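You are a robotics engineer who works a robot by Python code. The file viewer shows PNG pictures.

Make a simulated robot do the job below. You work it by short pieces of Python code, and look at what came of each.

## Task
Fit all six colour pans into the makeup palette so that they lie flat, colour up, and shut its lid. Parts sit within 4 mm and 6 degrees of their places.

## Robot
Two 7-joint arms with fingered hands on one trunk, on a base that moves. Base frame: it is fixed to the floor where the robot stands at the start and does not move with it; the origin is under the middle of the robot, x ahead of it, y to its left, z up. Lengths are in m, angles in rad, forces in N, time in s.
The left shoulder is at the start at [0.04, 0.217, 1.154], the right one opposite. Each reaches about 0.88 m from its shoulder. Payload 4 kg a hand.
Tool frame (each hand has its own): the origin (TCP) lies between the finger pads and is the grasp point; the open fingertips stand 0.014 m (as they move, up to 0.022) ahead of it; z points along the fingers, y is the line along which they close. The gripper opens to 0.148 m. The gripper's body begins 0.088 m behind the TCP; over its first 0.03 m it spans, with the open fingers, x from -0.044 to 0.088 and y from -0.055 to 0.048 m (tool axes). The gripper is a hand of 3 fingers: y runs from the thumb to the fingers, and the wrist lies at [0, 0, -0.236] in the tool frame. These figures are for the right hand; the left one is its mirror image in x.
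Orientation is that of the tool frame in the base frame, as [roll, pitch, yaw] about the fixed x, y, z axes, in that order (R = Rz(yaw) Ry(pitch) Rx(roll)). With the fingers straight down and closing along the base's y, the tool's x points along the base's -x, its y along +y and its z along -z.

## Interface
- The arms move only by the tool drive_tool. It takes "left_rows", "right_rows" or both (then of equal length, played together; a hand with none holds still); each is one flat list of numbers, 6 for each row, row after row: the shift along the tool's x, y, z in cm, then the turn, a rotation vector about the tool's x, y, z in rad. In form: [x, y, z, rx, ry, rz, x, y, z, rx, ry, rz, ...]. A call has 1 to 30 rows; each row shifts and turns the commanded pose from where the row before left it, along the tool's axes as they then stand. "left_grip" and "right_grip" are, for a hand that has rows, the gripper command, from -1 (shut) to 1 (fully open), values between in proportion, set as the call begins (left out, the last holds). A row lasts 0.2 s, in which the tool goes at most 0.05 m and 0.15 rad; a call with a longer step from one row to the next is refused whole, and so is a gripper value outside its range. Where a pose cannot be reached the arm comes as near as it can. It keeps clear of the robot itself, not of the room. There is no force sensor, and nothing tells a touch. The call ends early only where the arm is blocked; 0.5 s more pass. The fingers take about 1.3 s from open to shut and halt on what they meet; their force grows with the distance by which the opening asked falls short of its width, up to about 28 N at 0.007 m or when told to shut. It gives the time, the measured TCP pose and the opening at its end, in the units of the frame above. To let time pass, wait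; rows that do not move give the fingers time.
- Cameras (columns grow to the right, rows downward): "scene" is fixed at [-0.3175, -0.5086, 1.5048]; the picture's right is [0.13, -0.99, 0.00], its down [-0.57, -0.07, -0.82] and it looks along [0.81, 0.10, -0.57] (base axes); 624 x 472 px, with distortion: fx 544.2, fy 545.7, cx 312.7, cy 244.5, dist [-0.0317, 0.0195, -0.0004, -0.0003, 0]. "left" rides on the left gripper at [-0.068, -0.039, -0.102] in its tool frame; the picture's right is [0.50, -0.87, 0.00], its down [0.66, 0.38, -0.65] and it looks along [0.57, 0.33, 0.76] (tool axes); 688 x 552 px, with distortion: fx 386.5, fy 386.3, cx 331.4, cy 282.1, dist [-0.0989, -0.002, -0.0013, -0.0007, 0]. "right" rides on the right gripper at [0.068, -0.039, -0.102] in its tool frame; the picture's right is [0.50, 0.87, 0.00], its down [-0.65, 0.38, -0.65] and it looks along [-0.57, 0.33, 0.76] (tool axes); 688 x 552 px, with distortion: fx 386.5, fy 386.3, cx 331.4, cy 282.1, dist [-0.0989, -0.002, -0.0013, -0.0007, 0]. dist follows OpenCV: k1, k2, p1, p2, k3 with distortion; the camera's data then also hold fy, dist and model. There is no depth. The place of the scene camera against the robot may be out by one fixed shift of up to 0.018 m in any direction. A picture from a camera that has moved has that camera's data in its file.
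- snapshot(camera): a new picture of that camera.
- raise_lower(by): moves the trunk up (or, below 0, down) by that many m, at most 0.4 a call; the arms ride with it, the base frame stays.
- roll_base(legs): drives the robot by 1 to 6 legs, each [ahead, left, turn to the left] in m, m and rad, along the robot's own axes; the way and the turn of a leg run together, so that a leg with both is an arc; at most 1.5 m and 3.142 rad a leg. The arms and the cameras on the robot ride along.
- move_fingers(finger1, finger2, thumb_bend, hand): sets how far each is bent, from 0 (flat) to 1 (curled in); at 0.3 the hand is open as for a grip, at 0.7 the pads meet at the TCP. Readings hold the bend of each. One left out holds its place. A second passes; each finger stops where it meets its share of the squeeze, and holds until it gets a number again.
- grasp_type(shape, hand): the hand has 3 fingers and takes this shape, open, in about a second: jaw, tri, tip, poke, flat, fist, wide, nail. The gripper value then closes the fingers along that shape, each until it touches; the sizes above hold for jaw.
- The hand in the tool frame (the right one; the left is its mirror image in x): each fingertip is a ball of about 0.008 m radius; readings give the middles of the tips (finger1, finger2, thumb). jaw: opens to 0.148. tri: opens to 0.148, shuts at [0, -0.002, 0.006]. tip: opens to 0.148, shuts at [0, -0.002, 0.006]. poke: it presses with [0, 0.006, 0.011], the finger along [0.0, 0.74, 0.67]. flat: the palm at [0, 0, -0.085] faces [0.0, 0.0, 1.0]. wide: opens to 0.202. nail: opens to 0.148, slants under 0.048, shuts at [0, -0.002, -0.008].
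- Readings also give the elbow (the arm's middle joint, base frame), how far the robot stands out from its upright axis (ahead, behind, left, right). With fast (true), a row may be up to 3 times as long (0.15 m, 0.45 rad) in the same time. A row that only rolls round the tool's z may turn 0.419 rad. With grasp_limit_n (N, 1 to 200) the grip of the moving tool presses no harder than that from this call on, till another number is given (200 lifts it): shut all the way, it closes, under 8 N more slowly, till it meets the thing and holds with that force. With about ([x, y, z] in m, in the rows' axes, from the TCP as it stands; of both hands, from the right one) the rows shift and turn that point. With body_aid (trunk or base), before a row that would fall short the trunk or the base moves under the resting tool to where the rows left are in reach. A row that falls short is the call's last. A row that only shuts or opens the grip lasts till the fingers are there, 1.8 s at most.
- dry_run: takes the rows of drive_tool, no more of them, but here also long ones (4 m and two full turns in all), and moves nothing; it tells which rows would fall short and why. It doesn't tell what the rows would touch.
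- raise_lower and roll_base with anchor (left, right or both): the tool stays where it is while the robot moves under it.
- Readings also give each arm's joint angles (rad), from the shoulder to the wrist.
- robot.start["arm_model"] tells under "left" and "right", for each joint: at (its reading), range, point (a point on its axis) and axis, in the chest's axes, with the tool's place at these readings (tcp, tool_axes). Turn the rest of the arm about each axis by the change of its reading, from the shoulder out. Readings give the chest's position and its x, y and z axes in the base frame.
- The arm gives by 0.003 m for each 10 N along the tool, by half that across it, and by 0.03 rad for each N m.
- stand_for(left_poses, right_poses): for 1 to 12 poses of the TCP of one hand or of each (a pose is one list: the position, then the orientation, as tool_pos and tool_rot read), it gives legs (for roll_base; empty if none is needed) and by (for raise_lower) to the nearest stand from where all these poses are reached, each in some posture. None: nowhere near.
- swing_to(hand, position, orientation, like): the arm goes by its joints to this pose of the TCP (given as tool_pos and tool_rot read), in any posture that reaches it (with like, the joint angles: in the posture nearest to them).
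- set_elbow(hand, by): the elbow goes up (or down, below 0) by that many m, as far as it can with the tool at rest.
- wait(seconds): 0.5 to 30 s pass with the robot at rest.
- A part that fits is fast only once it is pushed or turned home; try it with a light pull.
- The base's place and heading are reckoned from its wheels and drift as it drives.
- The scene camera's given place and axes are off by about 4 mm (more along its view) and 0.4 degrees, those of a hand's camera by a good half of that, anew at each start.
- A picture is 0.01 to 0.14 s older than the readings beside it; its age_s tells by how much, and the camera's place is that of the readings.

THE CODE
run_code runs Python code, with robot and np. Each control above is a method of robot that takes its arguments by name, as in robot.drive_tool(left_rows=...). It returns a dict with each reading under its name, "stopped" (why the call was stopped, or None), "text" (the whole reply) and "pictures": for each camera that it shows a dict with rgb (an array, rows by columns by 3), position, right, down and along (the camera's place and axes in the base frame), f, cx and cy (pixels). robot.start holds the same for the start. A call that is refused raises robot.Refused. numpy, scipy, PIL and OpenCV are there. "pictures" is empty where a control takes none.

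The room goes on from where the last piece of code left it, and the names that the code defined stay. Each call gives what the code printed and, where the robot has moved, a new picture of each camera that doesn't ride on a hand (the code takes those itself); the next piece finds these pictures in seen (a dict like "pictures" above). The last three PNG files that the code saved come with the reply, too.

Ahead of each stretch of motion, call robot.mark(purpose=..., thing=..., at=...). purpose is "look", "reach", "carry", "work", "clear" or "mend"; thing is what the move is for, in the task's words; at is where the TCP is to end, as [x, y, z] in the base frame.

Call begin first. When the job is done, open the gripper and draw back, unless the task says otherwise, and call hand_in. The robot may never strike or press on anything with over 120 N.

Request:
begin()

```text
The code runs in /workdir/runs/start0.
clock: 0.0
left_tool_pos: [0.3817, -0.0302, 1.0797]
left_tool_rot: [-3.141, 0.0, -3.141]
left_finger_gap: 0.1479
left_shape: jaw
left_bend: [0.3, 0.3, 0.3]
left_fingertips: [[-0.0717, 0.041, 0.0062], [0.0713, 0.0413, 0.0061], [-0.0001, -0.0819, 0.0059]]
left_joint angles: [1.876, 0.166, -1.395, 1.82, -1.943, 2.108, -0.585]
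left_elbow: [0.3875, 0.2472, 1.2696]
right_tool_pos: [0.0481, -0.5037, 1.1035]
right_tool_rot: [-3.141, -0.004, -3.141]
right_finger_gap: 0.1479
right_shape: jaw
right_bend: [0.3, 0.3, 0.3]
right_fingertips: [[0.0713, 0.0411, 0.0051], [-0.07, 0.042, 0.0059], [0.0003, -0.0831, 0.0054]]
right_joint angles: [1.993, 0.539, 0.88, 2.251, 0.307, 2.065, -2.073]
right_elbow: [0.3071, -0.4247, 1.2955]
trunk travel left (down, up): [-0.325, 0.181]
robot x, y, heading: [0.0, -0.0019, -0.003]
stands out: [0.477, 0.276, 0.304, 0.595]
chest position: [0.0039, -0.0013, 1.1529]
chest axes: [[1.0, 0.0, -0.0036], [0.0, 1.0, 0.0018], [0.0036, -0.0018, 1.0]]
at 0 s; pictures: scene
```

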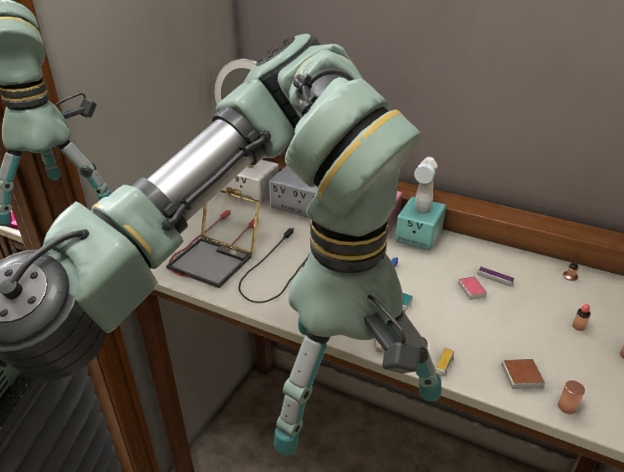

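```python
from PIL import Image
import cv2
print(robot.start.keys())
for k,v in robot.start.items():
    if k not in('pictures','text'): print(k,v)
def save(p,name,s=1):
    im=Image.fromarray(p['rgb'])
    if s!=1: im=im.resize((int(im.width*s),int(im.height*s)),Image.LANCZOS)
    im.save(name)
P={}
for c in ['scene','left','right']:
    r=robot.snapshot(camera=c)
    p=r['pictures'][c]
    P[c]=p
    print(c,{k:v for k,v in p.items() if k!='rgb'})
    save(p,c+'.png',2 if c=='scene' else 1.5)
```

```text
dict_keys(['stopped', 'text', 'clock', 'left_tool_pos', 'left_tool_rot', 'left_finger_gap', 'left_shape', 'left_bend', 'left_fingertips', 'left_joint angles', 'left_elbow', 'right_tool_pos', 'right_tool_rot', 'right_finger_gap', 'right_shape', 'right_bend', 'right_fingertips', 'right_joint angles', 'right_elbow', 'trunk travel left (down, up)', 'robot x, y, heading', 'stands out', 'chest position', 'chest axes', 'pictures', 'arm_model'])
stopped None
clock 0.0
left_tool_pos [0.3817, -0.0302, 1.0797]
left_tool_rot [-3.141, 0.0, -3.141]
left_finger_gap 0.1479
left_shape jaw
left_bend [0.3, 0.3, 0.3]
left_fingertips [[-0.0717, 0.041, 0.0062], [0.0713, 0.0413, 0.0061], [-0.0001, -0.0819, 0.0059]]
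left_joint angles [1.876, 0.166, -1.395, 1.82, -1.943, 2.108, -0.585]
left_elbow [0.3875, 0.2472, 1.2696]
right_tool_pos [0.0481, -0.5037, 1.1035]
right_tool_rot [-3.141, -0.004, -3.141]
right_finger_gap 0.1479
right_shape jaw
right_bend [0.3, 0.3, 0.3]
right_fingertips [[0.0713, 0.0411, 0.0051], [-0.07, 0.042, 0.0059], [0.0003, -0.0831, 0.0054]]
right_joint angles [1.993, 0.539, 0.88, 2.251, 0.307, 2.065, -2.073]
right_elbow [0.3071, -0.4247, 1.2955]
trunk travel left (down, up) [-0.325, 0.181]
robot x, y, heading [0.0, -0.0019, -0.003]
stands out [0.477, 0.276, 0.304, 0.595]
chest position [0.0039, -0.0013, 1.1529]
chest axes [[1.0, 0.0, -0.0036], [0.0, 1.0, 0.0018], [0.0036, -0.0018, 1.0]]
arm_model {'left': {'at': [1.87675, 0.16528, -1.39539, 1.82003, -1.94273, 2.10801, -0.58469], 'range': [[-1.15192, 2.96706], [-0.40143, 2.56563], [-2.56563, 2.56563], [0.03491, 2.51327], [-2.86234, 2.86234], [-2.86234, 2.86234], [-3.00197, 3.00197]], 'point': [[0.0358, 0.1485, 0.0007], [0.0358, 0.2186, 0.0006], [0.1388, 0.2367, 0.0335], [0.382, 0.2497, 0.1167], [0.3982, 0.1601, 0.1392], [0.373, -0.0253, 0.165], [0.3732, -0.0255, 0.11]], 'axis': [[0.0, -1.0, 0.0018], [-0.3046, 0.0017, 0.9525], [-0.9395, -0.1651, -0.3002], [0.3273, -0.1738, -0.9288], [0.1337, 0.9816, -0.1366], [0.7185, 0.4816, 0.5018], [-0.0048, 0.0038, 1.0]], 'slides': [False, False, False, False, False, False, False], 'tcp': [0.3741, -0.0262, -0.0706], 'tool_axes': [[-1.0, -0.0025, -0.0048], [-0.0024, 1.0, -0.0038], [0.0048, -0.0038, -1.0]]}, 'right': {'at': [1.99247, 0.53843, 0.88017, 2.2506, 0.30631, 2.06525, -2.07328], 'range': [[-1.15192, 2.96706], [-0.40143, 2.56563], [-2.56563, 2.56563], [0.03491, 2.51327], [-2.86234, 2.86234], [-2.86234, 2.86234], [-3.00197, 3.00197]], 'point': [[0.0358, -0.1444, 0.0012], [0.0358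, -0.2145, 0.0013], [0.1215, -0.2706, 0.0402], [0.3027, -0.4214, 0.1436], [0.2225, -0.463, 0.1689], [0.0381, -0.4993, 0.1882], [0.0383, -0.4995, 0.1332]], 'axis': [[0.0, -1.0, 0.0018], [0.4126, -0.0016, -0.9109], [0.782, -0.5122, 0.3551], [0.0205, -0.5484, -0.836], [-0.9761, -0.1921, 0.1021], [-0.4147, -0.7613, -0.4983], [0.0046, -0.0049, -1.0]], 'slides': [False, False, False, False, False, False, False], 'tcp': [0.0392, -0.5004, -0.0475], 'tool_axes': [[-1.0, 0.0, -0.0046], [0.0001, 1.0, -0.0049], [0.0046, -0.0049, -1.0]]}}
scene {'position': array([-0.3175, -0.5086,  1.5048]), 'right': array([ 0.1257, -0.9921,  0.    ]), 'down': array([-0.5662, -0.0717, -0.8212]), 'along': array([ 0.8147,  0.1032, -0.5707]), 'f': 544.2, 'cx': 312.7, 'cy': 244.5, 'fy': 545.7, 'dist': array([-0.0317,  0.0195, -0.0004, -0.0003,  0.    ]), 'model': 'radial', 'age_s': 0.017}
left {'position': array([ 0.4494, -0.0677,  1.18  ]), 'right': array([-0.4986, -0.8669,  0.0012]), 'down': array([-0.6538,  0.3769,  0.6561]), 'along': array([-0.5692,  0.3262, -0.7547]), 'f': 386.5, 'cx': 331.4, 'cy': 282.1, 'fy': 386.3, 'dist': array([-0.0989, -0.002 , -0.0013, -0.0007,  0.    ]), 'model': 'radial', 'age_s': 0.041}
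right {'position': array([-0.0214, -0.5448,  1.2049]), 'right': array([-5.002e-01,  8.659e-01,  4.000e-04]), 'down': array([0.6565, 0.3788, 0.6524]), 'along': array([ 0.5647,  0.3265, -0.758 ]), 'f': 386.5, 'cx': 331.4, 'cy': 282.1, 'fy': 386.3, 'dist': array([-0.0989, -0.002 , -0.0013, -0.0007,  0.    ]), 'model': 'radial', 'age_s': 0.016}
at 0 s; pictures: scene.png, left.png, right.png
```

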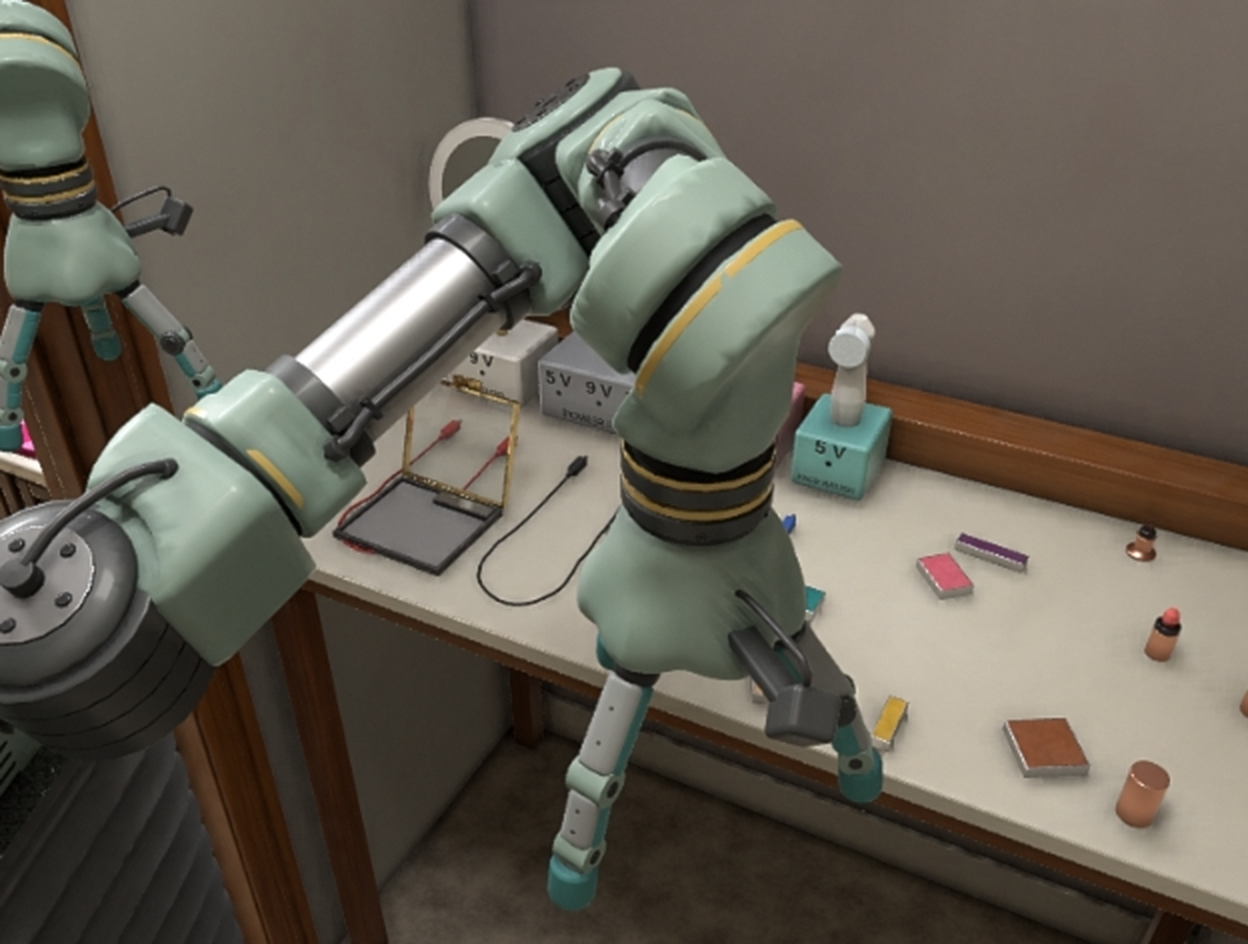

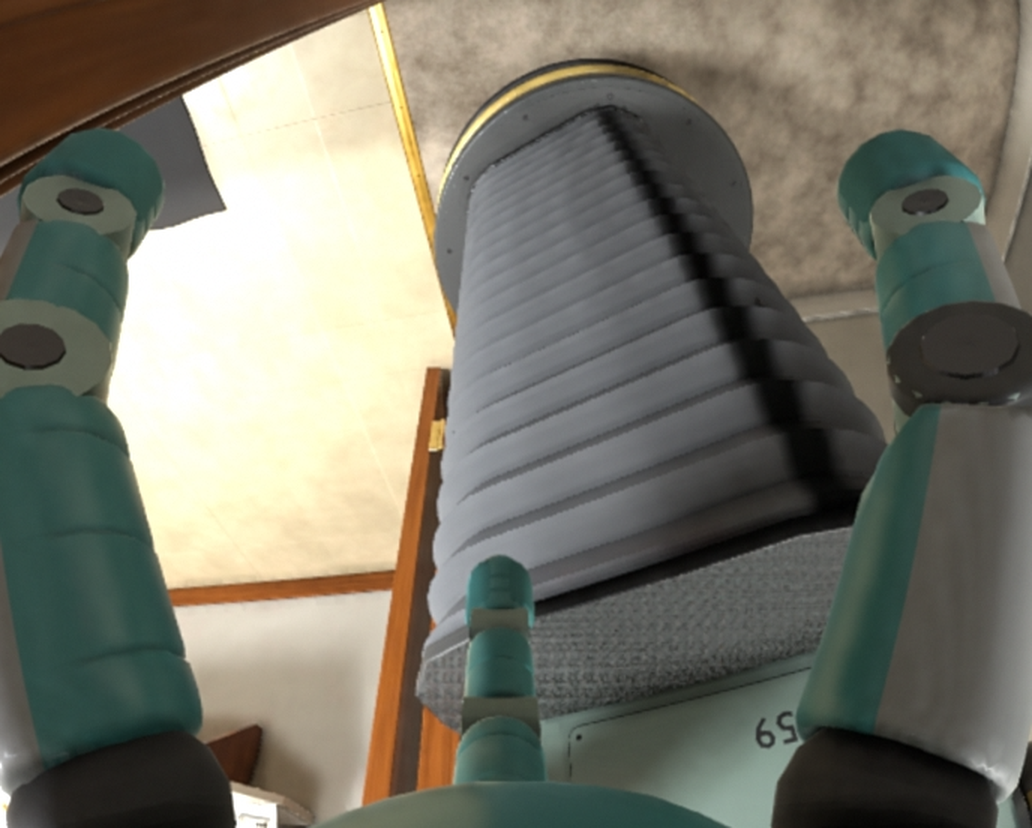

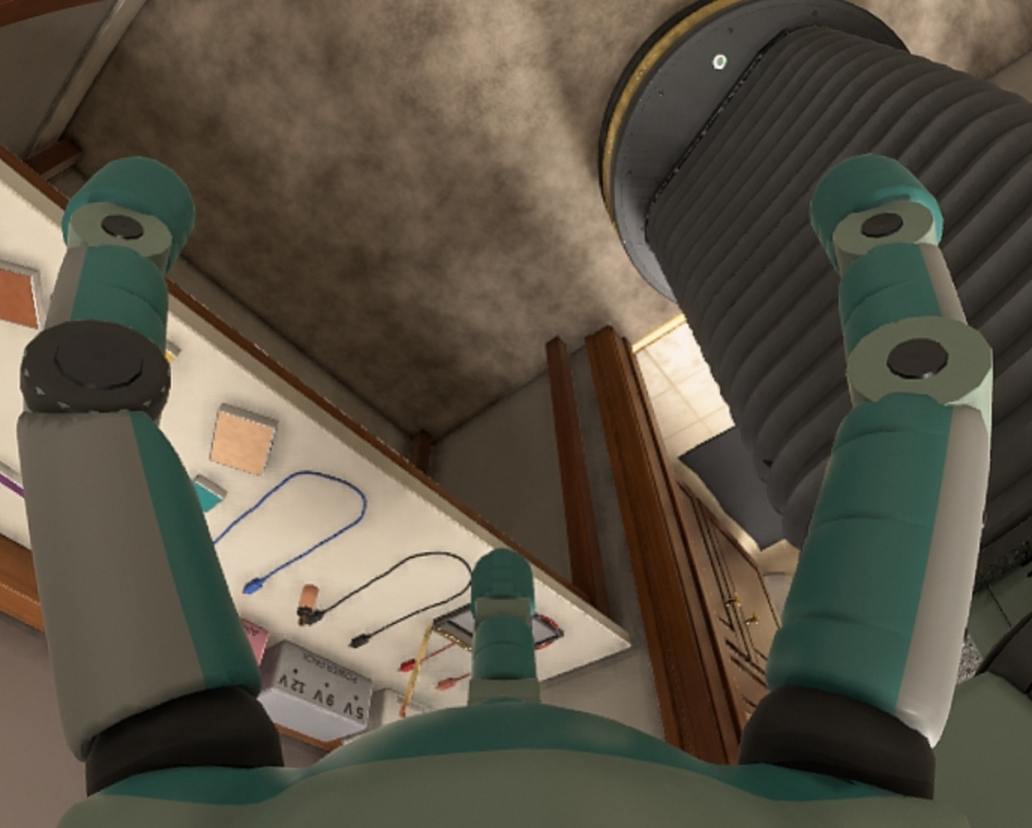

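```python
from scipy.spatial.transform import Rotation as Rot
def K(p): return np.array([[p['f'],0,p['cx']],[0,p['fy'],p['cy']],[0,0,1]])
def Rc(p):
    R=np.array([p['right'],p['down'],p['along']]).T
    u,_,vt=np.linalg.svd(R); return u@vt
def ray(p,u,v):
    n=cv2.undistortPointsIter(np.array([[[u,v]]],float),K(p),np.array(p['dist'],float),None,None,(3,50,1e-9))[0,0]
    d=Rc(p)@np.array([n[0],n[1],1]); return d/np.linalg.norm(d)
def onz(p,u,v,z):
    d=ray(p,u,v); o=np.array(p['position']); return o+d*(z-o[2])/d[2]
def proj(p,X):
    X=np.atleast_2d(np.array(X,float)); c=(X-p['position'])@Rc(p)
    return cv2.projectPoints(c,np.zeros(3),np.zeros(3),K(p),np.array(p['dist'],float))[0][:,0]
def tri(obs):
    A=np.zeros((3,3));b=np.zeros(3)
    for p,u,v in obs:
        d=ray(p,u,v);M=np.eye(3)-np.outer(d,d);A+=M;b+=M@p['position']
    X=np.linalg.solve(A,b)
    return X,[np.round(proj(p,X)[0]-[u,v],1) for p,u,v in obs]
def crop(p,box,s,name,grid=10):
    x0,y0,x1,y1=box
    im=Image.fromarray(p['rgb'][y0:y1,x0:x1]).resize(((x1-x0)*s,(y1-y0)*s),Image.BICUBIC)
    from PIL import ImageDraw
    d=ImageDraw.Draw(im)
    if grid:
        for x in range((x0//grid+1)*grid,x1,grid):
            X=(x-x0+.5)*s; d.line([(X,0),(X,8)],fill='cyan'); d.text((X-8,9),str(x),fill='cyan')
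        for y in range((y0//grid+1)*grid,y1,grid):
            Y=(y-y0+.5)*s; d.line([(0,Y),(8,Y)],fill='cyan'); d.text((10,Y-5),str(y),fill='cyan')
    im.save(name)
S=P['scene'];R0=P['right']
print(tri([(S,577/2,466/2),(R0,360/1.5,640/1.5)]))
print(tri([(S,451/2,430/2),(R0,447/1.5,684/1.5)]))
print(tri([(S,502/2,447/2),(R0,408/1.5,665/1.5)]))
crop(S,(155,175,275,300),8,'a.png')
crop(S,(365,240,624,430),5,'b.png')
crop(R0,(0,160,440,510),3,'c.png',20)
```

```text
(array([ 0.80608313, -0.30881148,  0.75169621]), [array([ 1.5, -1.3]), array([ 1.9, -1.1])])
(array([ 0.8507352 , -0.13491606,  0.76372447]), [array([ 1. , -1.2]), array([ 1.3, -1.1])])
(array([ 0.85654303, -0.20295239,  0.74225098]), [array([ 2.2, -2.2]), array([ 2.7, -1.8])])
at 0 s; pictures: a.png, b.png, c.png
```

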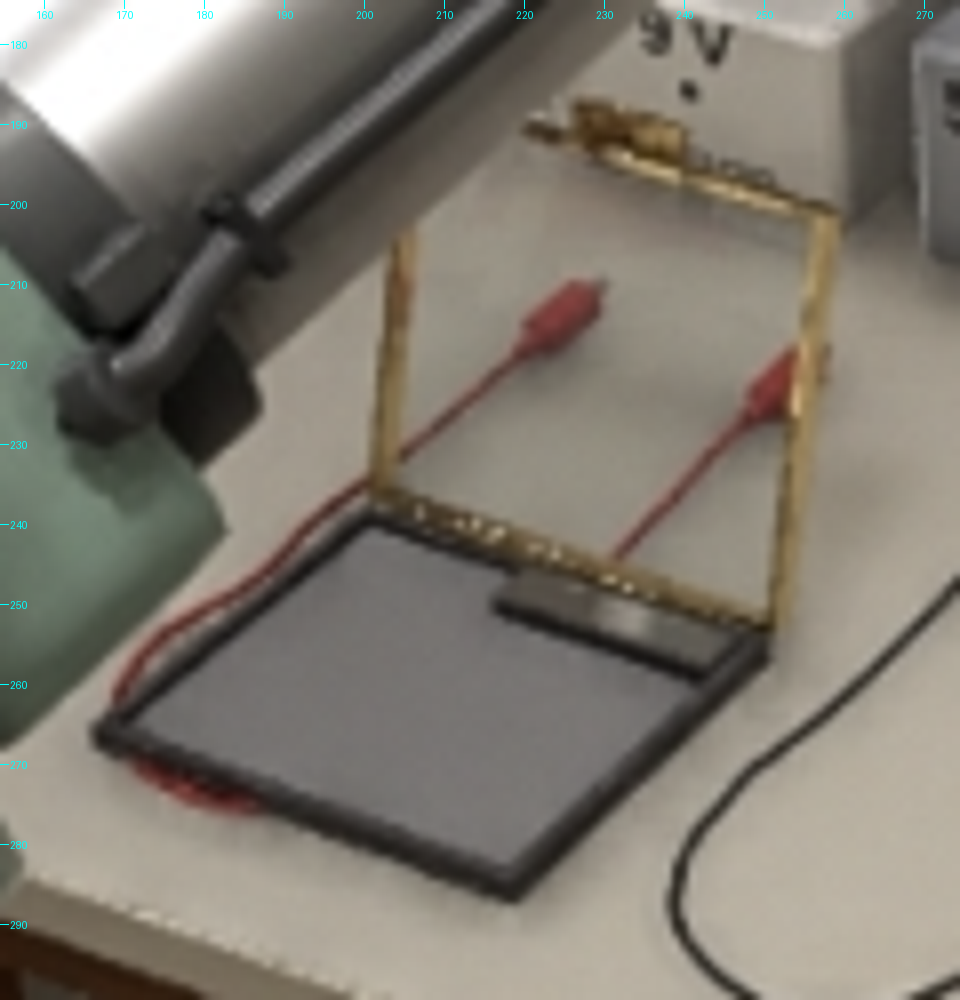

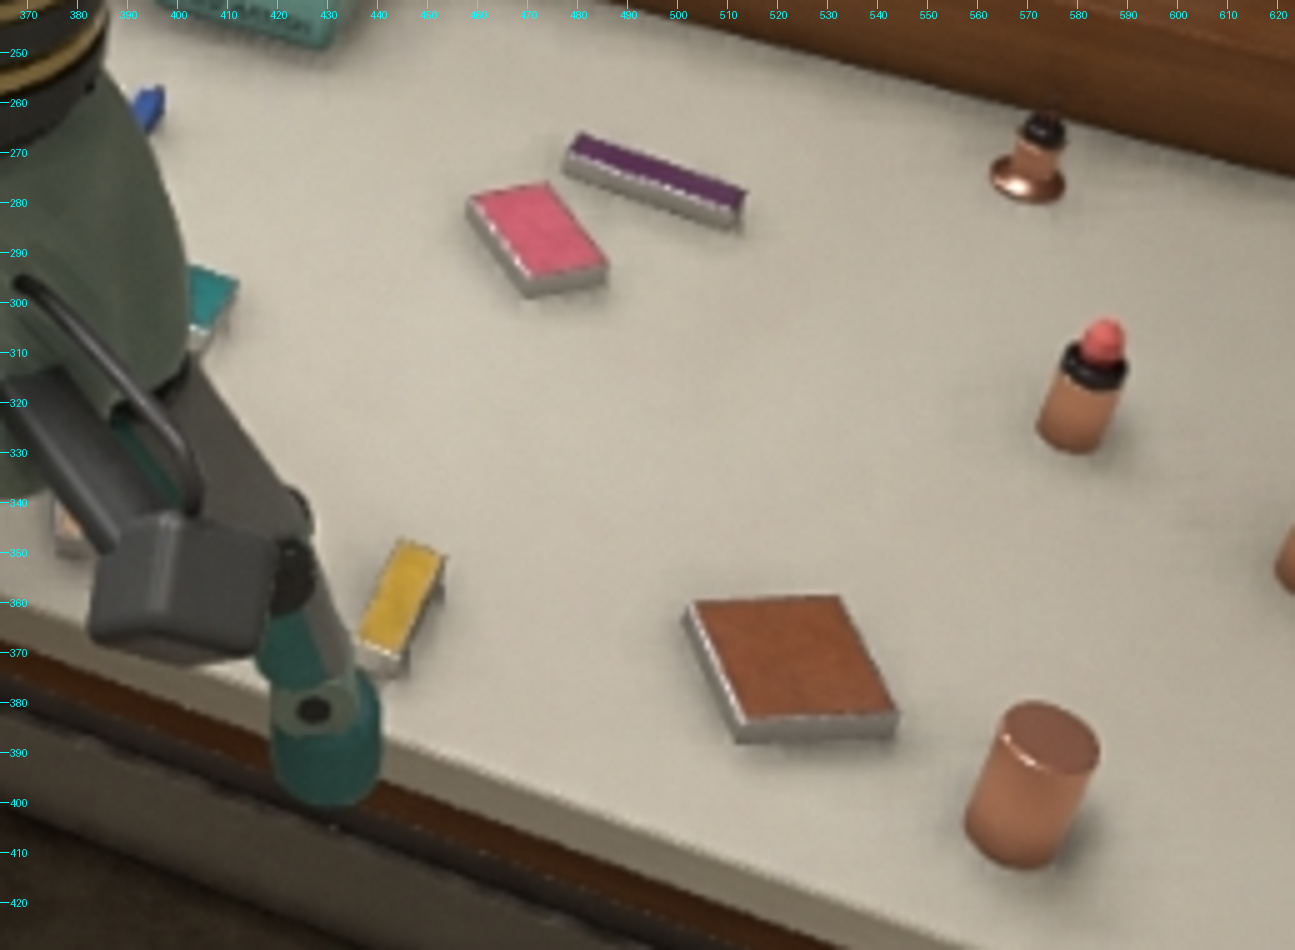

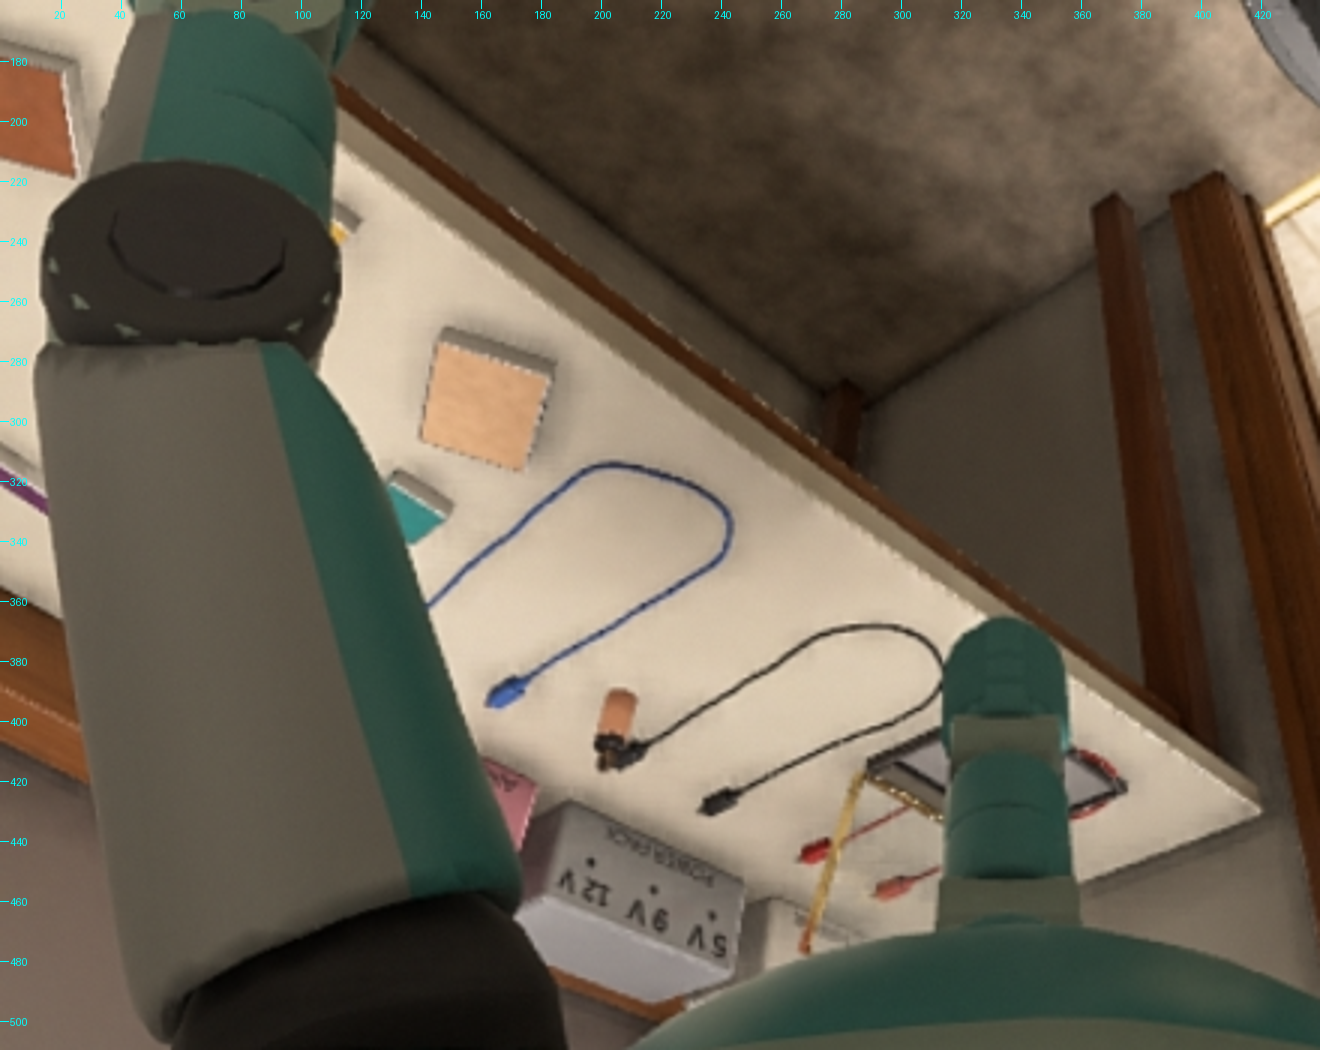

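```python
from PIL import ImageDraw
def ortho(p,z,xr,yr,res,name=None,grid=0.05):
    # image up = +x, image right = -y
    xs=np.arange(xr[1],xr[0],-res); ys=np.arange(yr[1],yr[0],-res)
    Y,X=np.meshgrid(ys,xs)
    W=np.stack([X.ravel(),Y.ravel(),np.full(X.size,z)],1)
    c=(W-p['position'])@Rc(p)
    x=c[:,0]/c[:,2];y=c[:,1]/c[:,2];r2=x*x+y*y
    k1,k2,p1,p2,k3=p['dist']
    f=1+k1*r2+k2*r2**2+k3*r2**3
    u=(x*f+2*p1*x*y+p2*(r2+2*x*x))*p['f']+p['cx']; v=(y*f+p1*(r2+2*y*y)+2*p2*x*y)*p['fy']+p['cy']
    bad=(c[:,2]<=0)|(r2>2.5); u[bad]=-10; v[bad]=-10
    im=cv2.remap(p['rgb'],u.reshape(X.shape).astype('f4'),v.reshape(X.shape).astype('f4'),cv2.INTER_CUBIC)
    I=Image.fromarray(im)
    if grid:
        d=ImageDraw.Draw(I)
        for gx in np.arange(np.ceil(xr[0]/grid)*grid,xr[1],grid):
            r=(xr[1]-gx)/res; d.line([(0,r),(10,r)],fill='cyan'); d.text((12,r-5),'%.3f'%gx,fill='cyan')
            for gy in np.arange(np.ceil(yr[0]/grid)*grid,yr[1],grid):
                cc=(yr[1]-gy)/res; d.line([(cc-2,r),(cc+2,r)],fill='blue'); d.line([(cc,r-2),(cc,r+2)],fill='blue')
        for gy in np.arange(np.ceil(yr[0]/grid)*grid,yr[1],grid):
            cc=(yr[1]-gy)/res; d.line([(cc,0),(cc,10)],fill='cyan'); d.text((cc-15,12),'%.3f'%gy,fill='cyan')
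    if name: I.save(name)
    return I
ortho(S,0.75,(0.3,1.15),(-1.15,0.1),0.001,'a.png')
ortho(R0,0.75,(0.3,1.15),(-1.15,0.1),0.001,'b.png')
```

```text
at 0 s; pictures: a.png, b.png
```

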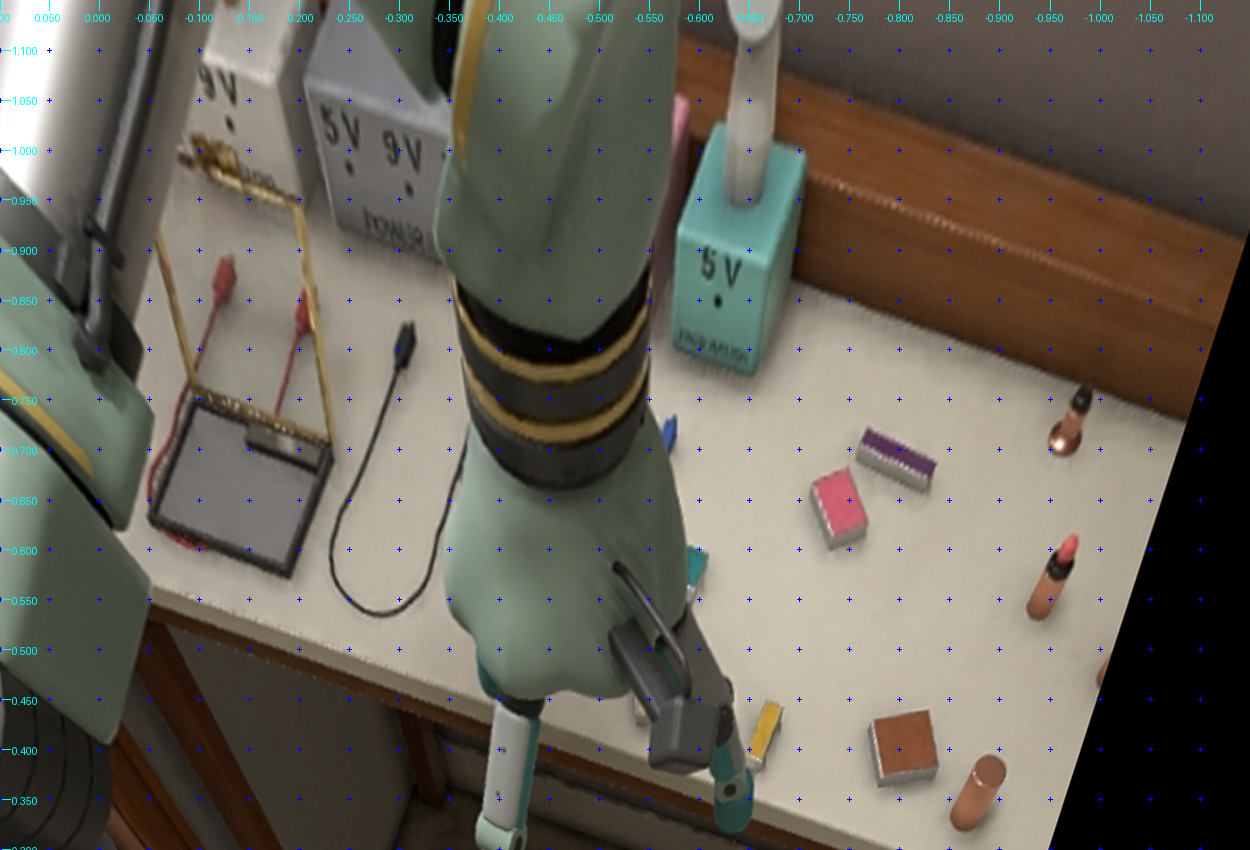

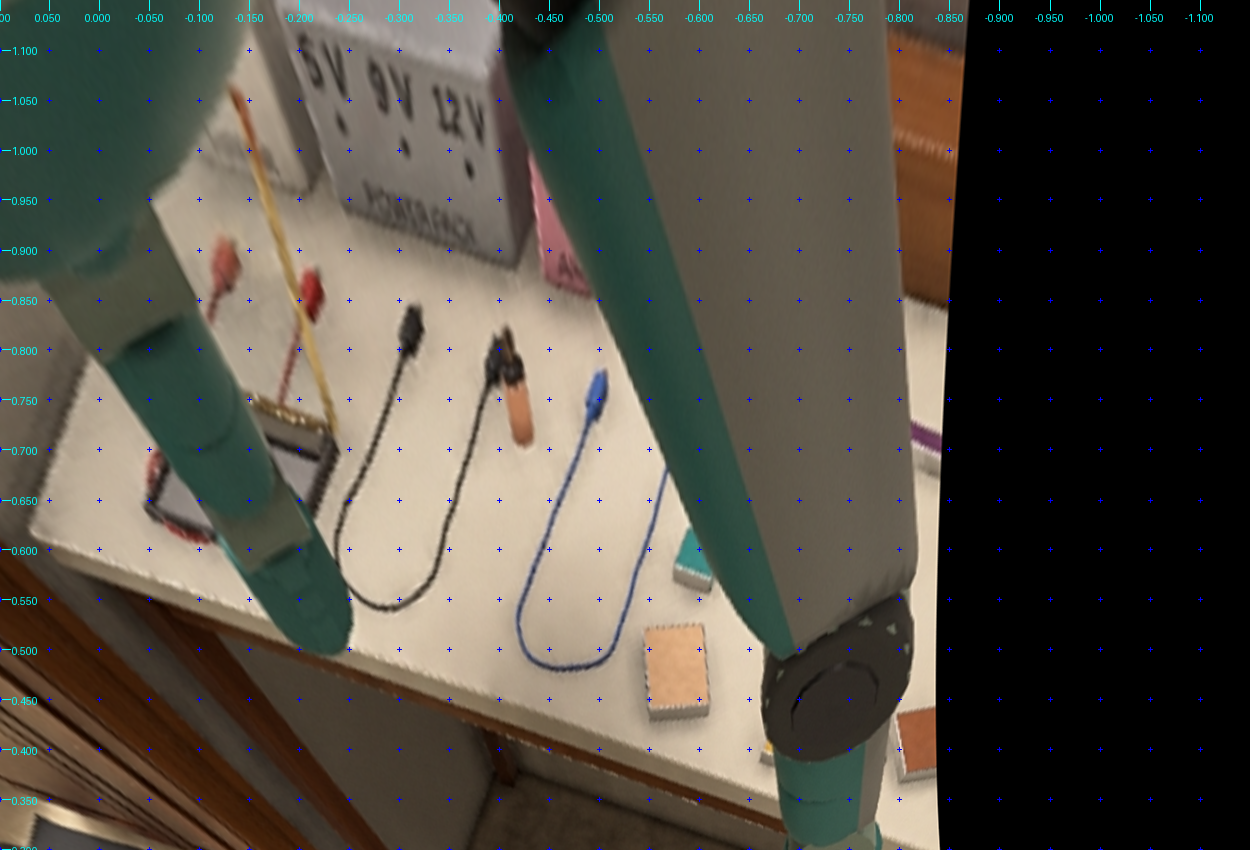

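```python
L0=P['left']
th=np.radians(-19.6); U=np.array([np.cos(th),np.sin(th),0]); V=np.array([-np.sin(th),np.cos(th),0])
def uv(X): return np.round([X@U,X@V,X[2]],3)
for n,(u,v) in dict(leg=(370,226),frame1=(391,224),frame2=(405,217),frame3=(419,226),backleg=(281,286),sill=(440,219)).items():
    X=onz(R0,u,v,0); print(n,X.round(3),uv(X))
for n,(u,v) in dict(sill1=(376/1.5,5/1.5),sill2=(455/1.5,325/1.5),farframe=(437/1.5,368/1.5)).items():
    X=onz(L0,u,v,0); print(n,X.round(3),uv(X))
for a in [(420,430),(113,207),(250,318)]:
    X=onz(R0,*a,0.75); print(X.round(3),uv(X))
ortho(L0,0,(-1.2,1.0),(-1.0,1.2),0.0025,'a.png',0.2)
ortho(R0,0,(-1.0,1.2),(-1.2,1.0),0.0025,'b.png',0.2)
def pose(x,y,z,yaw): return [x,y,z,-np.pi,0,yaw]
for yaw in [np.pi,np.pi/2,0,-np.pi/2]:
    r=robot.stand_for(right_poses=[pose(0.66,-0.14,0.78,yaw),pose(0.69,-0.8,0.77,yaw),pose(0.4,-0.8,0.77,yaw),pose(0.41,-0.665,0.77,yaw)])
    print(yaw,r['text'])
```

```text
leg [ 0.571 -0.039  0.   ] [0.551 0.155 0.   ]
frame1 [0.525 0.023 0.   ] [0.487 0.198 0.   ]
frame2 [0.475 0.049 0.   ] [0.431 0.206 0.   ]
frame3 [0.479 0.117 0.   ] [0.412 0.271 0.   ]
backleg [ 1.    -0.196  0.   ] [1.008 0.15  0.   ]
sill [0.416 0.165 0.   ] [0.337 0.295 0.   ]
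sill1 [0.49  0.147 0.   ] [0.413 0.303 0.   ]
sill2 [-0.125  0.376  0.   ] [-0.244  0.312  0.   ]
farframe [-0.208  0.481  0.   ] [-0.357  0.384  0.   ]
[0.617 0.069 0.75 ] [0.558 0.272 0.75 ]
[ 0.35  -0.677  0.75 ] [ 0.556 -0.52   0.75 ]
[ 0.456 -0.428  0.75 ] [ 0.573 -0.25   0.75 ]
3.141592653589793 legs: [[0.15, -0.3, 0.0], [0.0, 0.0, 0.524]]
by: 0.0
1.5707963267948966 legs: [[0.15, -0.3, 0.0], [0.0, 0.0, 0.524]]
by: 0.0
0 legs: [[0.15, -0.3, 0.0], [0.0, 0.0, 0.524]]
by: 0.0
-1.5707963267948966 legs: [[0.15, -0.3, 0.0], [0.0, 0.0, 0.524]]
by: 0.0
at 0 s; pictures: scene, a.png, b.png
```

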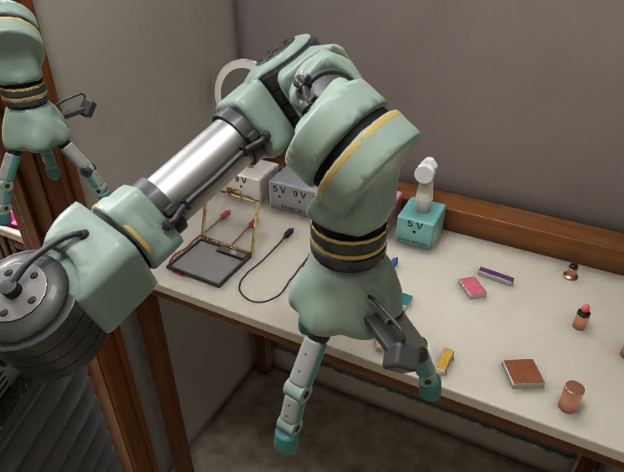

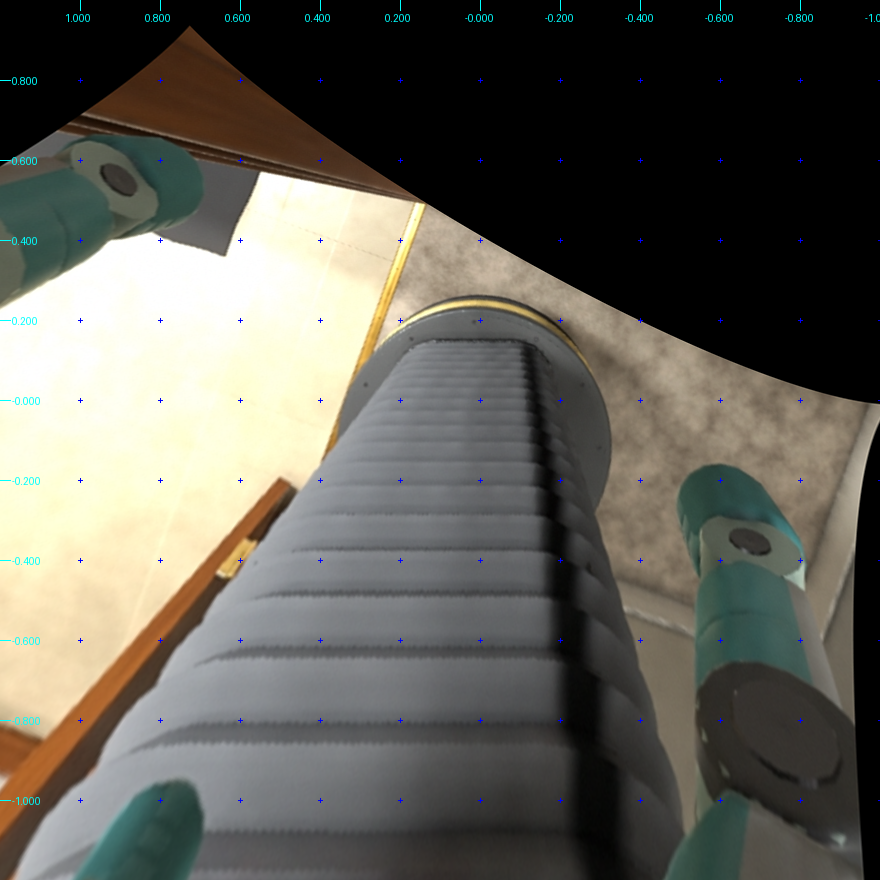

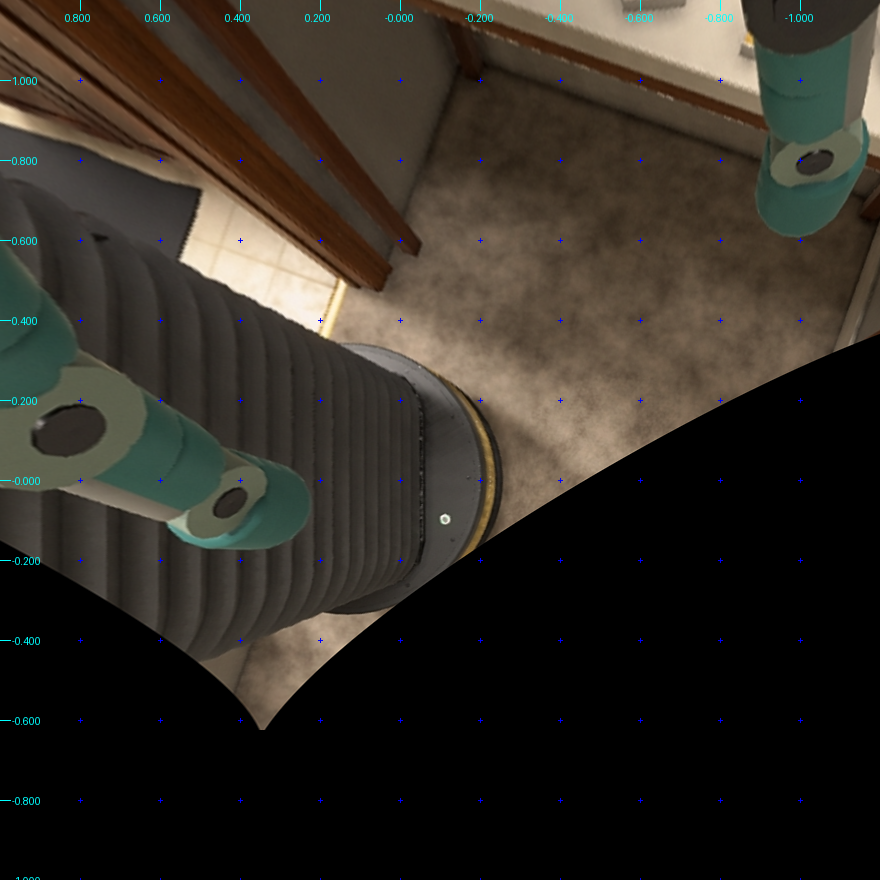

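```python
from scipy.optimize import least_squares
AM=robot.start['arm_model']
def fk(side,q,base=(0,0,0),cz=1.1529):
    m=AM[side]; R=np.eye(3); t=np.zeros(3); pts=[]
    for i in range(7):
        p=np.array(m['point'][i]); a=np.array(m['axis'][i]); a=a/np.linalg.norm(a)
        pts.append(R@p+t)
        Ri=Rot.from_rotvec(a*(q[i]-m['at'][i])).as_matrix()
        t=R@(p-Ri@p)+t; R=R@Ri
    tcp=R@np.array(m['tcp'])+t; Rt=R@np.array(m['tool_axes']).T
    B=Rot.from_euler('z',base[2]).as_matrix(); o=np.array([base[0],base[1],cz])+B@np.array([0.0039,0,0])
    return B@tcp+o,B@Rt,np.array(pts)@B.T+o
def Rdown(yaw): return Rot.from_euler('xyz',[np.pi,0,yaw]).as_matrix()
def ik(side,pos,R,q0,base=(0,0,0),cz=1.1529,w=0.01,extra=None):
    rg=np.array(AM[side]['range'])
    def f(q):
        p,Rq,pts=fk(side,q,base,cz)
        e=[(p-pos)*10,Rot.from_matrix(R.T@Rq).as_rotvec()*2,w*(q-q0)]
        if extra: e.append(extra(pts))
        return np.concatenate(e)
    r=least_squares(f,np.clip(q0,rg[:,0]+.06,rg[:,1]-.06),bounds=(rg[:,0]+.05,rg[:,1]-.05))
    return r.x,np.linalg.norm(r.fun[:6])
qL=np.array(AM['left']['at']);qR=np.array(AM['right']['at'])
# scene camera shift from the fingertips
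st=robot.start
def tips(r,side):
    R=Rot.from_euler('xyz',r[side+'_tool_rot']).as_matrix()
    return np.array(r[side+'_tool_pos'])+np.array(r[side+'_fingertips'])@R.T
print(proj(S,tips(st,'right')),proj(S,tips(st,'left')))
def W(u,v,z=0): return u*U+v*V+np.array([0,0,z])
tg=dict(pal=(0.627,0.027),palb=(0.67,0.07),purple=(0.855,-0.523),pink=(0.79,-0.49),brown=(0.604,-0.623),yellow=(0.57,-0.49),peach=(0.588,-0.40),teal=(0.69,-0.385))
for bu,bv,h in [(0.22,-0.13,0.17),(0.22,-0.13,0.0),(0.22,-0.18,0.0),(0.22,-0.2,0.17)]:
    b=W(bu,bv); base=(b[0],b[1],h); print('base',np.round(base,3))
    for n,(u,v) in tg.items():
        q,e=ik('right',W(u,v,0.815),Rdown(np.pi+th),qR,base)
        print('  ',n,q.round(2),round(e,3),uv(fk('right',q,base)[2][3]))
```

```text
[[302.88354048 431.25363869]
 [320.2039259  322.45550566]
 [441.02630431 382.7624789 ]] [[ 68.60861605 174.5598928 ]
 [ 21.86995007 218.63334699]
 [119.31914438 199.72349199]]
base [ 0.164 -0.196  0.17 ]
   pal [ 1.77 -0.35  2.52  1.46  0.81  1.49  0.77] 1.359 [ 0.608 -0.032  1.201]
   palb [ 1.38 -0.35  2.52  0.08 -0.13  2.1   1.68] 0.997 [ 0.601 -0.037  1.064]
   purple [ 1.12  0.38  1.42  1.28  1.31  2.16 -0.26] 0.0 [ 0.7   -0.293  1.018]
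   pink [ 0.87  0.26  1.24  1.66  1.03  2.81 -0.79] 0.0 [ 0.656 -0.271  0.941]
   brown [ 1.03  0.54  1.78  1.94  1.14  2.28 -1.23] 0.0 [ 0.684 -0.361  0.996]
   yellow [ 0.97  0.2   1.72  2.39  0.93  2.61 -1.53] 0.0 [ 0.661 -0.245  0.952]
   peach [ 0.92 -0.09  1.53  2.46  0.74  2.81 -1.43] 0.082 [ 0.613 -0.15   0.935]
   teal [ 0.91 -0.11  1.32  2.19  0.81  2.81 -1.04] 0.0 [ 0.61  -0.143  0.936]
base [ 0.164 -0.196  0.   ]
   pal [ 1.35 -0.35  2.52  0.08 -0.01  2.17  1.45] 1.312 [ 0.608 -0.104  1.054]
   palb [ 1.38 -0.35  2.52  0.08  0.12  2.01  1.54] 0.998 [ 0.611 -0.103  1.065]
   purple [ 1.18  0.22  1.33  1.16  1.33  2.1  -0.1 ] 0.0 [ 0.674 -0.311  1.029]
   pink [ 0.89  0.13  1.05  1.56  1.1   2.81 -0.65] 0.0 [ 0.627 -0.291  0.942]
   brown [ 0.92  0.32  1.53  1.93  1.    2.64 -1.3 ] 0.0 [ 0.632 -0.363  0.952]
   yellow [ 0.93 -0.03  1.5   2.35  0.83  2.76 -1.48] 0.0 [ 0.615 -0.238  0.939]
   peach [ 0.89 -0.31  1.33  2.44  0.77  2.81 -1.27] 0.0 [ 0.567 -0.147  0.935]
   teal [ 0.88 -0.27  1.13  2.1   0.84  2.81 -0.89] 0.0 [ 0.576 -0.157  0.936]
base [ 0.147 -0.243  0.   ]
   pal [ 1.35 -0.35  2.52  0.08  0.15  2.07  1.5 ] 1.272 [ 0.609 -0.153  1.056]
   palb [ 1.38 -0.35  2.52  0.08  0.27  1.9   1.57] 1.034 [ 0.611 -0.153  1.065]
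   purple [ 1.13  0.11  1.24  1.26  1.33  2.21 -0.11] 0.0 [ 0.663 -0.323  1.011]
   pink [ 0.9   0.01  1.02  1.64  1.05  2.81 -0.61] 0.0 [ 0.619 -0.298  0.941]
   brown [ 0.91  0.19  1.49  2.07  0.89  2.76 -1.39] 0.0 [ 0.627 -0.367  0.94 ]
   yellow [ 0.91 -0.18  1.44  2.44  0.77  2.81 -1.44] 0.0 [ 0.591 -0.237  0.935]
   peach [ 1.68 -0.35  2.18  2.46  1.58  1.34 -0.63] 0.018 [ 0.626 -0.154  1.178]
   teal [ 0.87 -0.35  1.08  2.08  0.83  2.81 -0.78] 0.103 [ 0.559 -0.18   0.939]
base [ 0.14  -0.262  0.17 ]
   pal [ 1.37 -0.35  2.52  0.08 -0.02  2.12  1.66] 1.116 [ 0.6   -0.107  1.06 ]
   palb [ 1.4  -0.35  2.52  0.08  0.08  1.94  1.75] 0.756 [ 0.602 -0.106  1.071]
   purple [ 1.    0.24  1.22  1.42  1.28  2.46 -0.32] 0.0 [ 0.677 -0.321  0.976]
   pink [ 0.9   0.09  1.19  1.77  0.97  2.81 -0.73] 0.0 [ 0.643 -0.28   0.939]
   brown [ 0.95  0.34  1.69  2.14  0.99  2.57 -1.39] 0.0 [ 0.669 -0.368  0.957]
   yellow [ 0.93 -0.01  1.6   2.46  0.75  2.79 -1.52] 0.125 [ 0.628 -0.247  0.936]
   peach [ 0.88 -0.32  1.37  2.46  0.71  2.81 -1.17] 0.203 [ 0.561 -0.154  0.934]
   teal [ 0.88 -0.29  1.2   2.23  0.8   2.81 -0.86] 0.0 [ 0.569 -0.161  0.936]
at 0 s; pictures: none, as the robot has not moved
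```

```python
def rodr(a,t):
    Kx=np.array([[0,-a[2],a[1]],[a[2],0,-a[0]],[-a[1],a[0],0]]); return np.eye(3)+np.sin(t)*Kx+(1-np.cos(t))*Kx@Kx
MM={s:dict(p=np.array(AM[s]['point']),a=np.array(AM[s]['axis'])/np.linalg.norm(AM[s]['axis'],axis=1)[:,None],at=np.array(AM[s]['at']),tcp=np.array(AM[s]['tcp']),R=np.array(AM[s]['tool_axes']).T,rg=np.array(AM[s]['range'])) for s in ['left','right']}
def fkj(side,q,base=(0,0,0),cz=1.1529):
    m=MM[side]; R=rodr([0,0,1],base[2]); t=np.array([base[0],base[1],cz])+R@np.array([0.0039,0,0]); pts=[];ax=[]
    for i in range(7):
        p=m['p'][i];a=m['a'][i]
        pts.append(R@p+t); ax.append(R@a)
        Ri=rodr(a,q[i]-m['at'][i]); t=R@(p-Ri@p)+t; R=R@Ri
    tcp=R@m['tcp']+t; pts=np.array(pts);ax=np.array(ax)
    J=np.vstack([np.cross(ax,tcp-pts).T,ax.T])
    return tcp,R@m['R'],pts,J
def ik2(side,pos,R,q0,base=(0,0,0),cz=1.1529,n=80,mid=0.0,mar=0.08):
    rg=MM[side]['rg'];q=np.array(q0,float); c=rg.mean(1); hw=(rg[:,1]-rg[:,0])/2
    Wt=np.array([1,1,1,.3,.3,.3])
    for it in range(n):
        p,Rq,pts,J=fkj(side,q,base,cz)
        e=np.r_[pos-p,cv2.Rodrigues(R@Rq.T)[0].ravel()]*Wt; J=J*Wt[:,None]
        Jp=J.T@np.linalg.inv(J@J.T+1e-4*np.eye(6))
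        dq=Jp@e
        if mid and it<n-10:
            x=(q-c)/hw; dq+=(np.eye(7)-Jp@J)@(-mid*x**7/hw)
        s=np.abs(dq).max()
        if s>0.4:dq*=0.4/s
        q=np.clip(q+dq,rg[:,0]+mar,rg[:,1]-mar)
        if not mid and np.linalg.norm(e)<1e-5:break
    return q,np.linalg.norm(e)
def margin(side,q):
    rg=MM[side]['rg'];return np.minimum(q-rg[:,0],rg[:,1]-q).min()
rng=np.random.default_rng(0)
def multi(side,pos,R,base,cz=1.1529,N=25):
    rg=MM[side]['rg'];out=[]
    for k in range(N):
        q,e=ik2(side,pos,R,rng.uniform(rg[:,0],rg[:,1]),base,cz,n=70,mid=0.5)
        if e<1e-3 and not any(np.abs(q-o).max()<0.3 for o in out): out.append(q)
    return sorted(out,key=lambda q:-margin(side,q))
for bu,bv,h in [(0.22,-0.13,0.17),(0.22,-0.08,0.35)]:
    b=W(bu,bv); base=(b[0],b[1],h); print('base',np.round(base,3))
    for n in ['pal','purple','yellow']:
        u,v=tg[n]
        for q in multi('right',W(u,v,0.815),Rdown(np.pi+th),base)[:5]:
            print('  ',n,q.round(2),round(margin('right',q),2),uv(fk('right',q,base)[2][3]))
crop(S,(260,300,460,472),5,'a.png');crop(S,(0,130,130,240),8,'b.png')
```

```text
base [ 0.164 -0.196  0.17 ]
   pal [ 1.27  0.42 -1.52  1.88  1.92 -1.93  1.02] 0.63 [ 0.708 -0.24   1.055]
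   pal [ 1.21  0.41 -1.44  1.88 -2.56  2.03  2.84] 0.16 [ 0.702 -0.242  1.037]
   purple [ 1.3   1.46 -1.62  1.28 -1.94  1.49  1.46] 0.93 [ 0.594 -0.578  1.135]
   purple [ 1.24  1.46 -1.55  1.28  2.07 -1.5  -0.81] 0.8 [ 0.594 -0.579  1.133]
   purple [ 1.19  0.37  1.49  1.28 -0.47 -2.06 -1.98] 0.77 [ 0.706 -0.287  1.034]
   purple [ 1.26  0.37  1.57  1.28  1.25  1.95 -0.2 ] 0.77 [ 0.712 -0.283  1.053]
   purple [ 1.48  0.4   1.84  1.28  1.11  1.58 -0.08] 0.73 [ 0.724 -0.285  1.119]
   yellow [ 1.28  0.27  1.88  2.39  1.28  1.98 -1.26] 0.12 [ 0.707 -0.246  1.049]
   yellow [ 1.54  0.37  2.    2.39  1.44  1.56 -1.18] 0.12 [ 0.725 -0.272  1.132]
   yellow [-0.9   0.76  0.97  2.39  2.05 -2.35 -0.09] 0.12 [ 0.332 -0.622  0.986]
   yellow [ 1.06  2.04 -1.77  2.39  1.53 -1.13 -0.32] 0.12 [ 0.417 -0.654  1.217]
   yellow [ 1.58  2.13 -2.02  2.39  1.68 -1.53 -0.3 ] 0.12 [ 0.37  -0.664  1.139]
base [ 0.18  -0.149  0.35 ]
   pal [ 1.19  0.76 -1.47  2.18  1.89 -1.94  1.15] 0.33 [ 0.74  -0.229  1.054]
   pal [ 1.45  0.75 -1.8   2.18  1.81 -1.64  1.07] 0.33 [ 0.752 -0.215  1.114]
   pal [ 1.75  0.65 -2.21  2.18 -2.11  1.24 -2.83] 0.18 [ 0.75  -0.18   1.193]
   pal [ 1.05  0.74 -1.28  2.18 -2.65  2.13  2.88] 0.12 [ 0.728 -0.232  1.02 ]
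   purple [ 0.45  1.75 -1.19  1.2  -1.4   1.15  1.29] 0.82 [ 0.615 -0.504  1.193]
   purple [ 1.33  0.73  1.8   1.2   1.17  1.74 -0.23] 0.77 [ 0.745 -0.269  1.089]
   purple [ 1.35  1.74 -1.81  1.2   2.17 -1.38 -1.07] 0.69 [ 0.596 -0.521  1.155]
   purple [ 0.99  0.7   1.56  1.2  -0.24 -2.2  -1.95] 0.66 [ 0.72  -0.281  1.014]
   purple [-0.52  1.17  0.79  1.2   1.85 -2.04 -0.83] 0.64 [ 0.576 -0.512  1.039]
   yellow [ 0.85  0.58  1.95  2.25 -0.09 -2.57 -2.69] 0.27 [ 0.694 -0.258  0.957]
   yellow [ 2.14  0.95  1.84  2.25  1.55  0.92 -1.22] 0.27 [ 0.713 -0.357  1.25 ]
   yellow [ 2.06  0.94  1.86  2.25 -1.08 -0.99  2.45] 0.27 [ 0.72  -0.348  1.239]
   yellow [ 1.01  2.33 -1.98  2.25  1.56 -0.82 -0.74] 0.23 [ 0.411 -0.568  1.267]
   yellow [ 1.04  2.34 -1.98  2.25 -2.01  0.85  1.96] 0.22 [ 0.406 -0.569  1.263]
at 0 s; pictures: a.png, b.png
```

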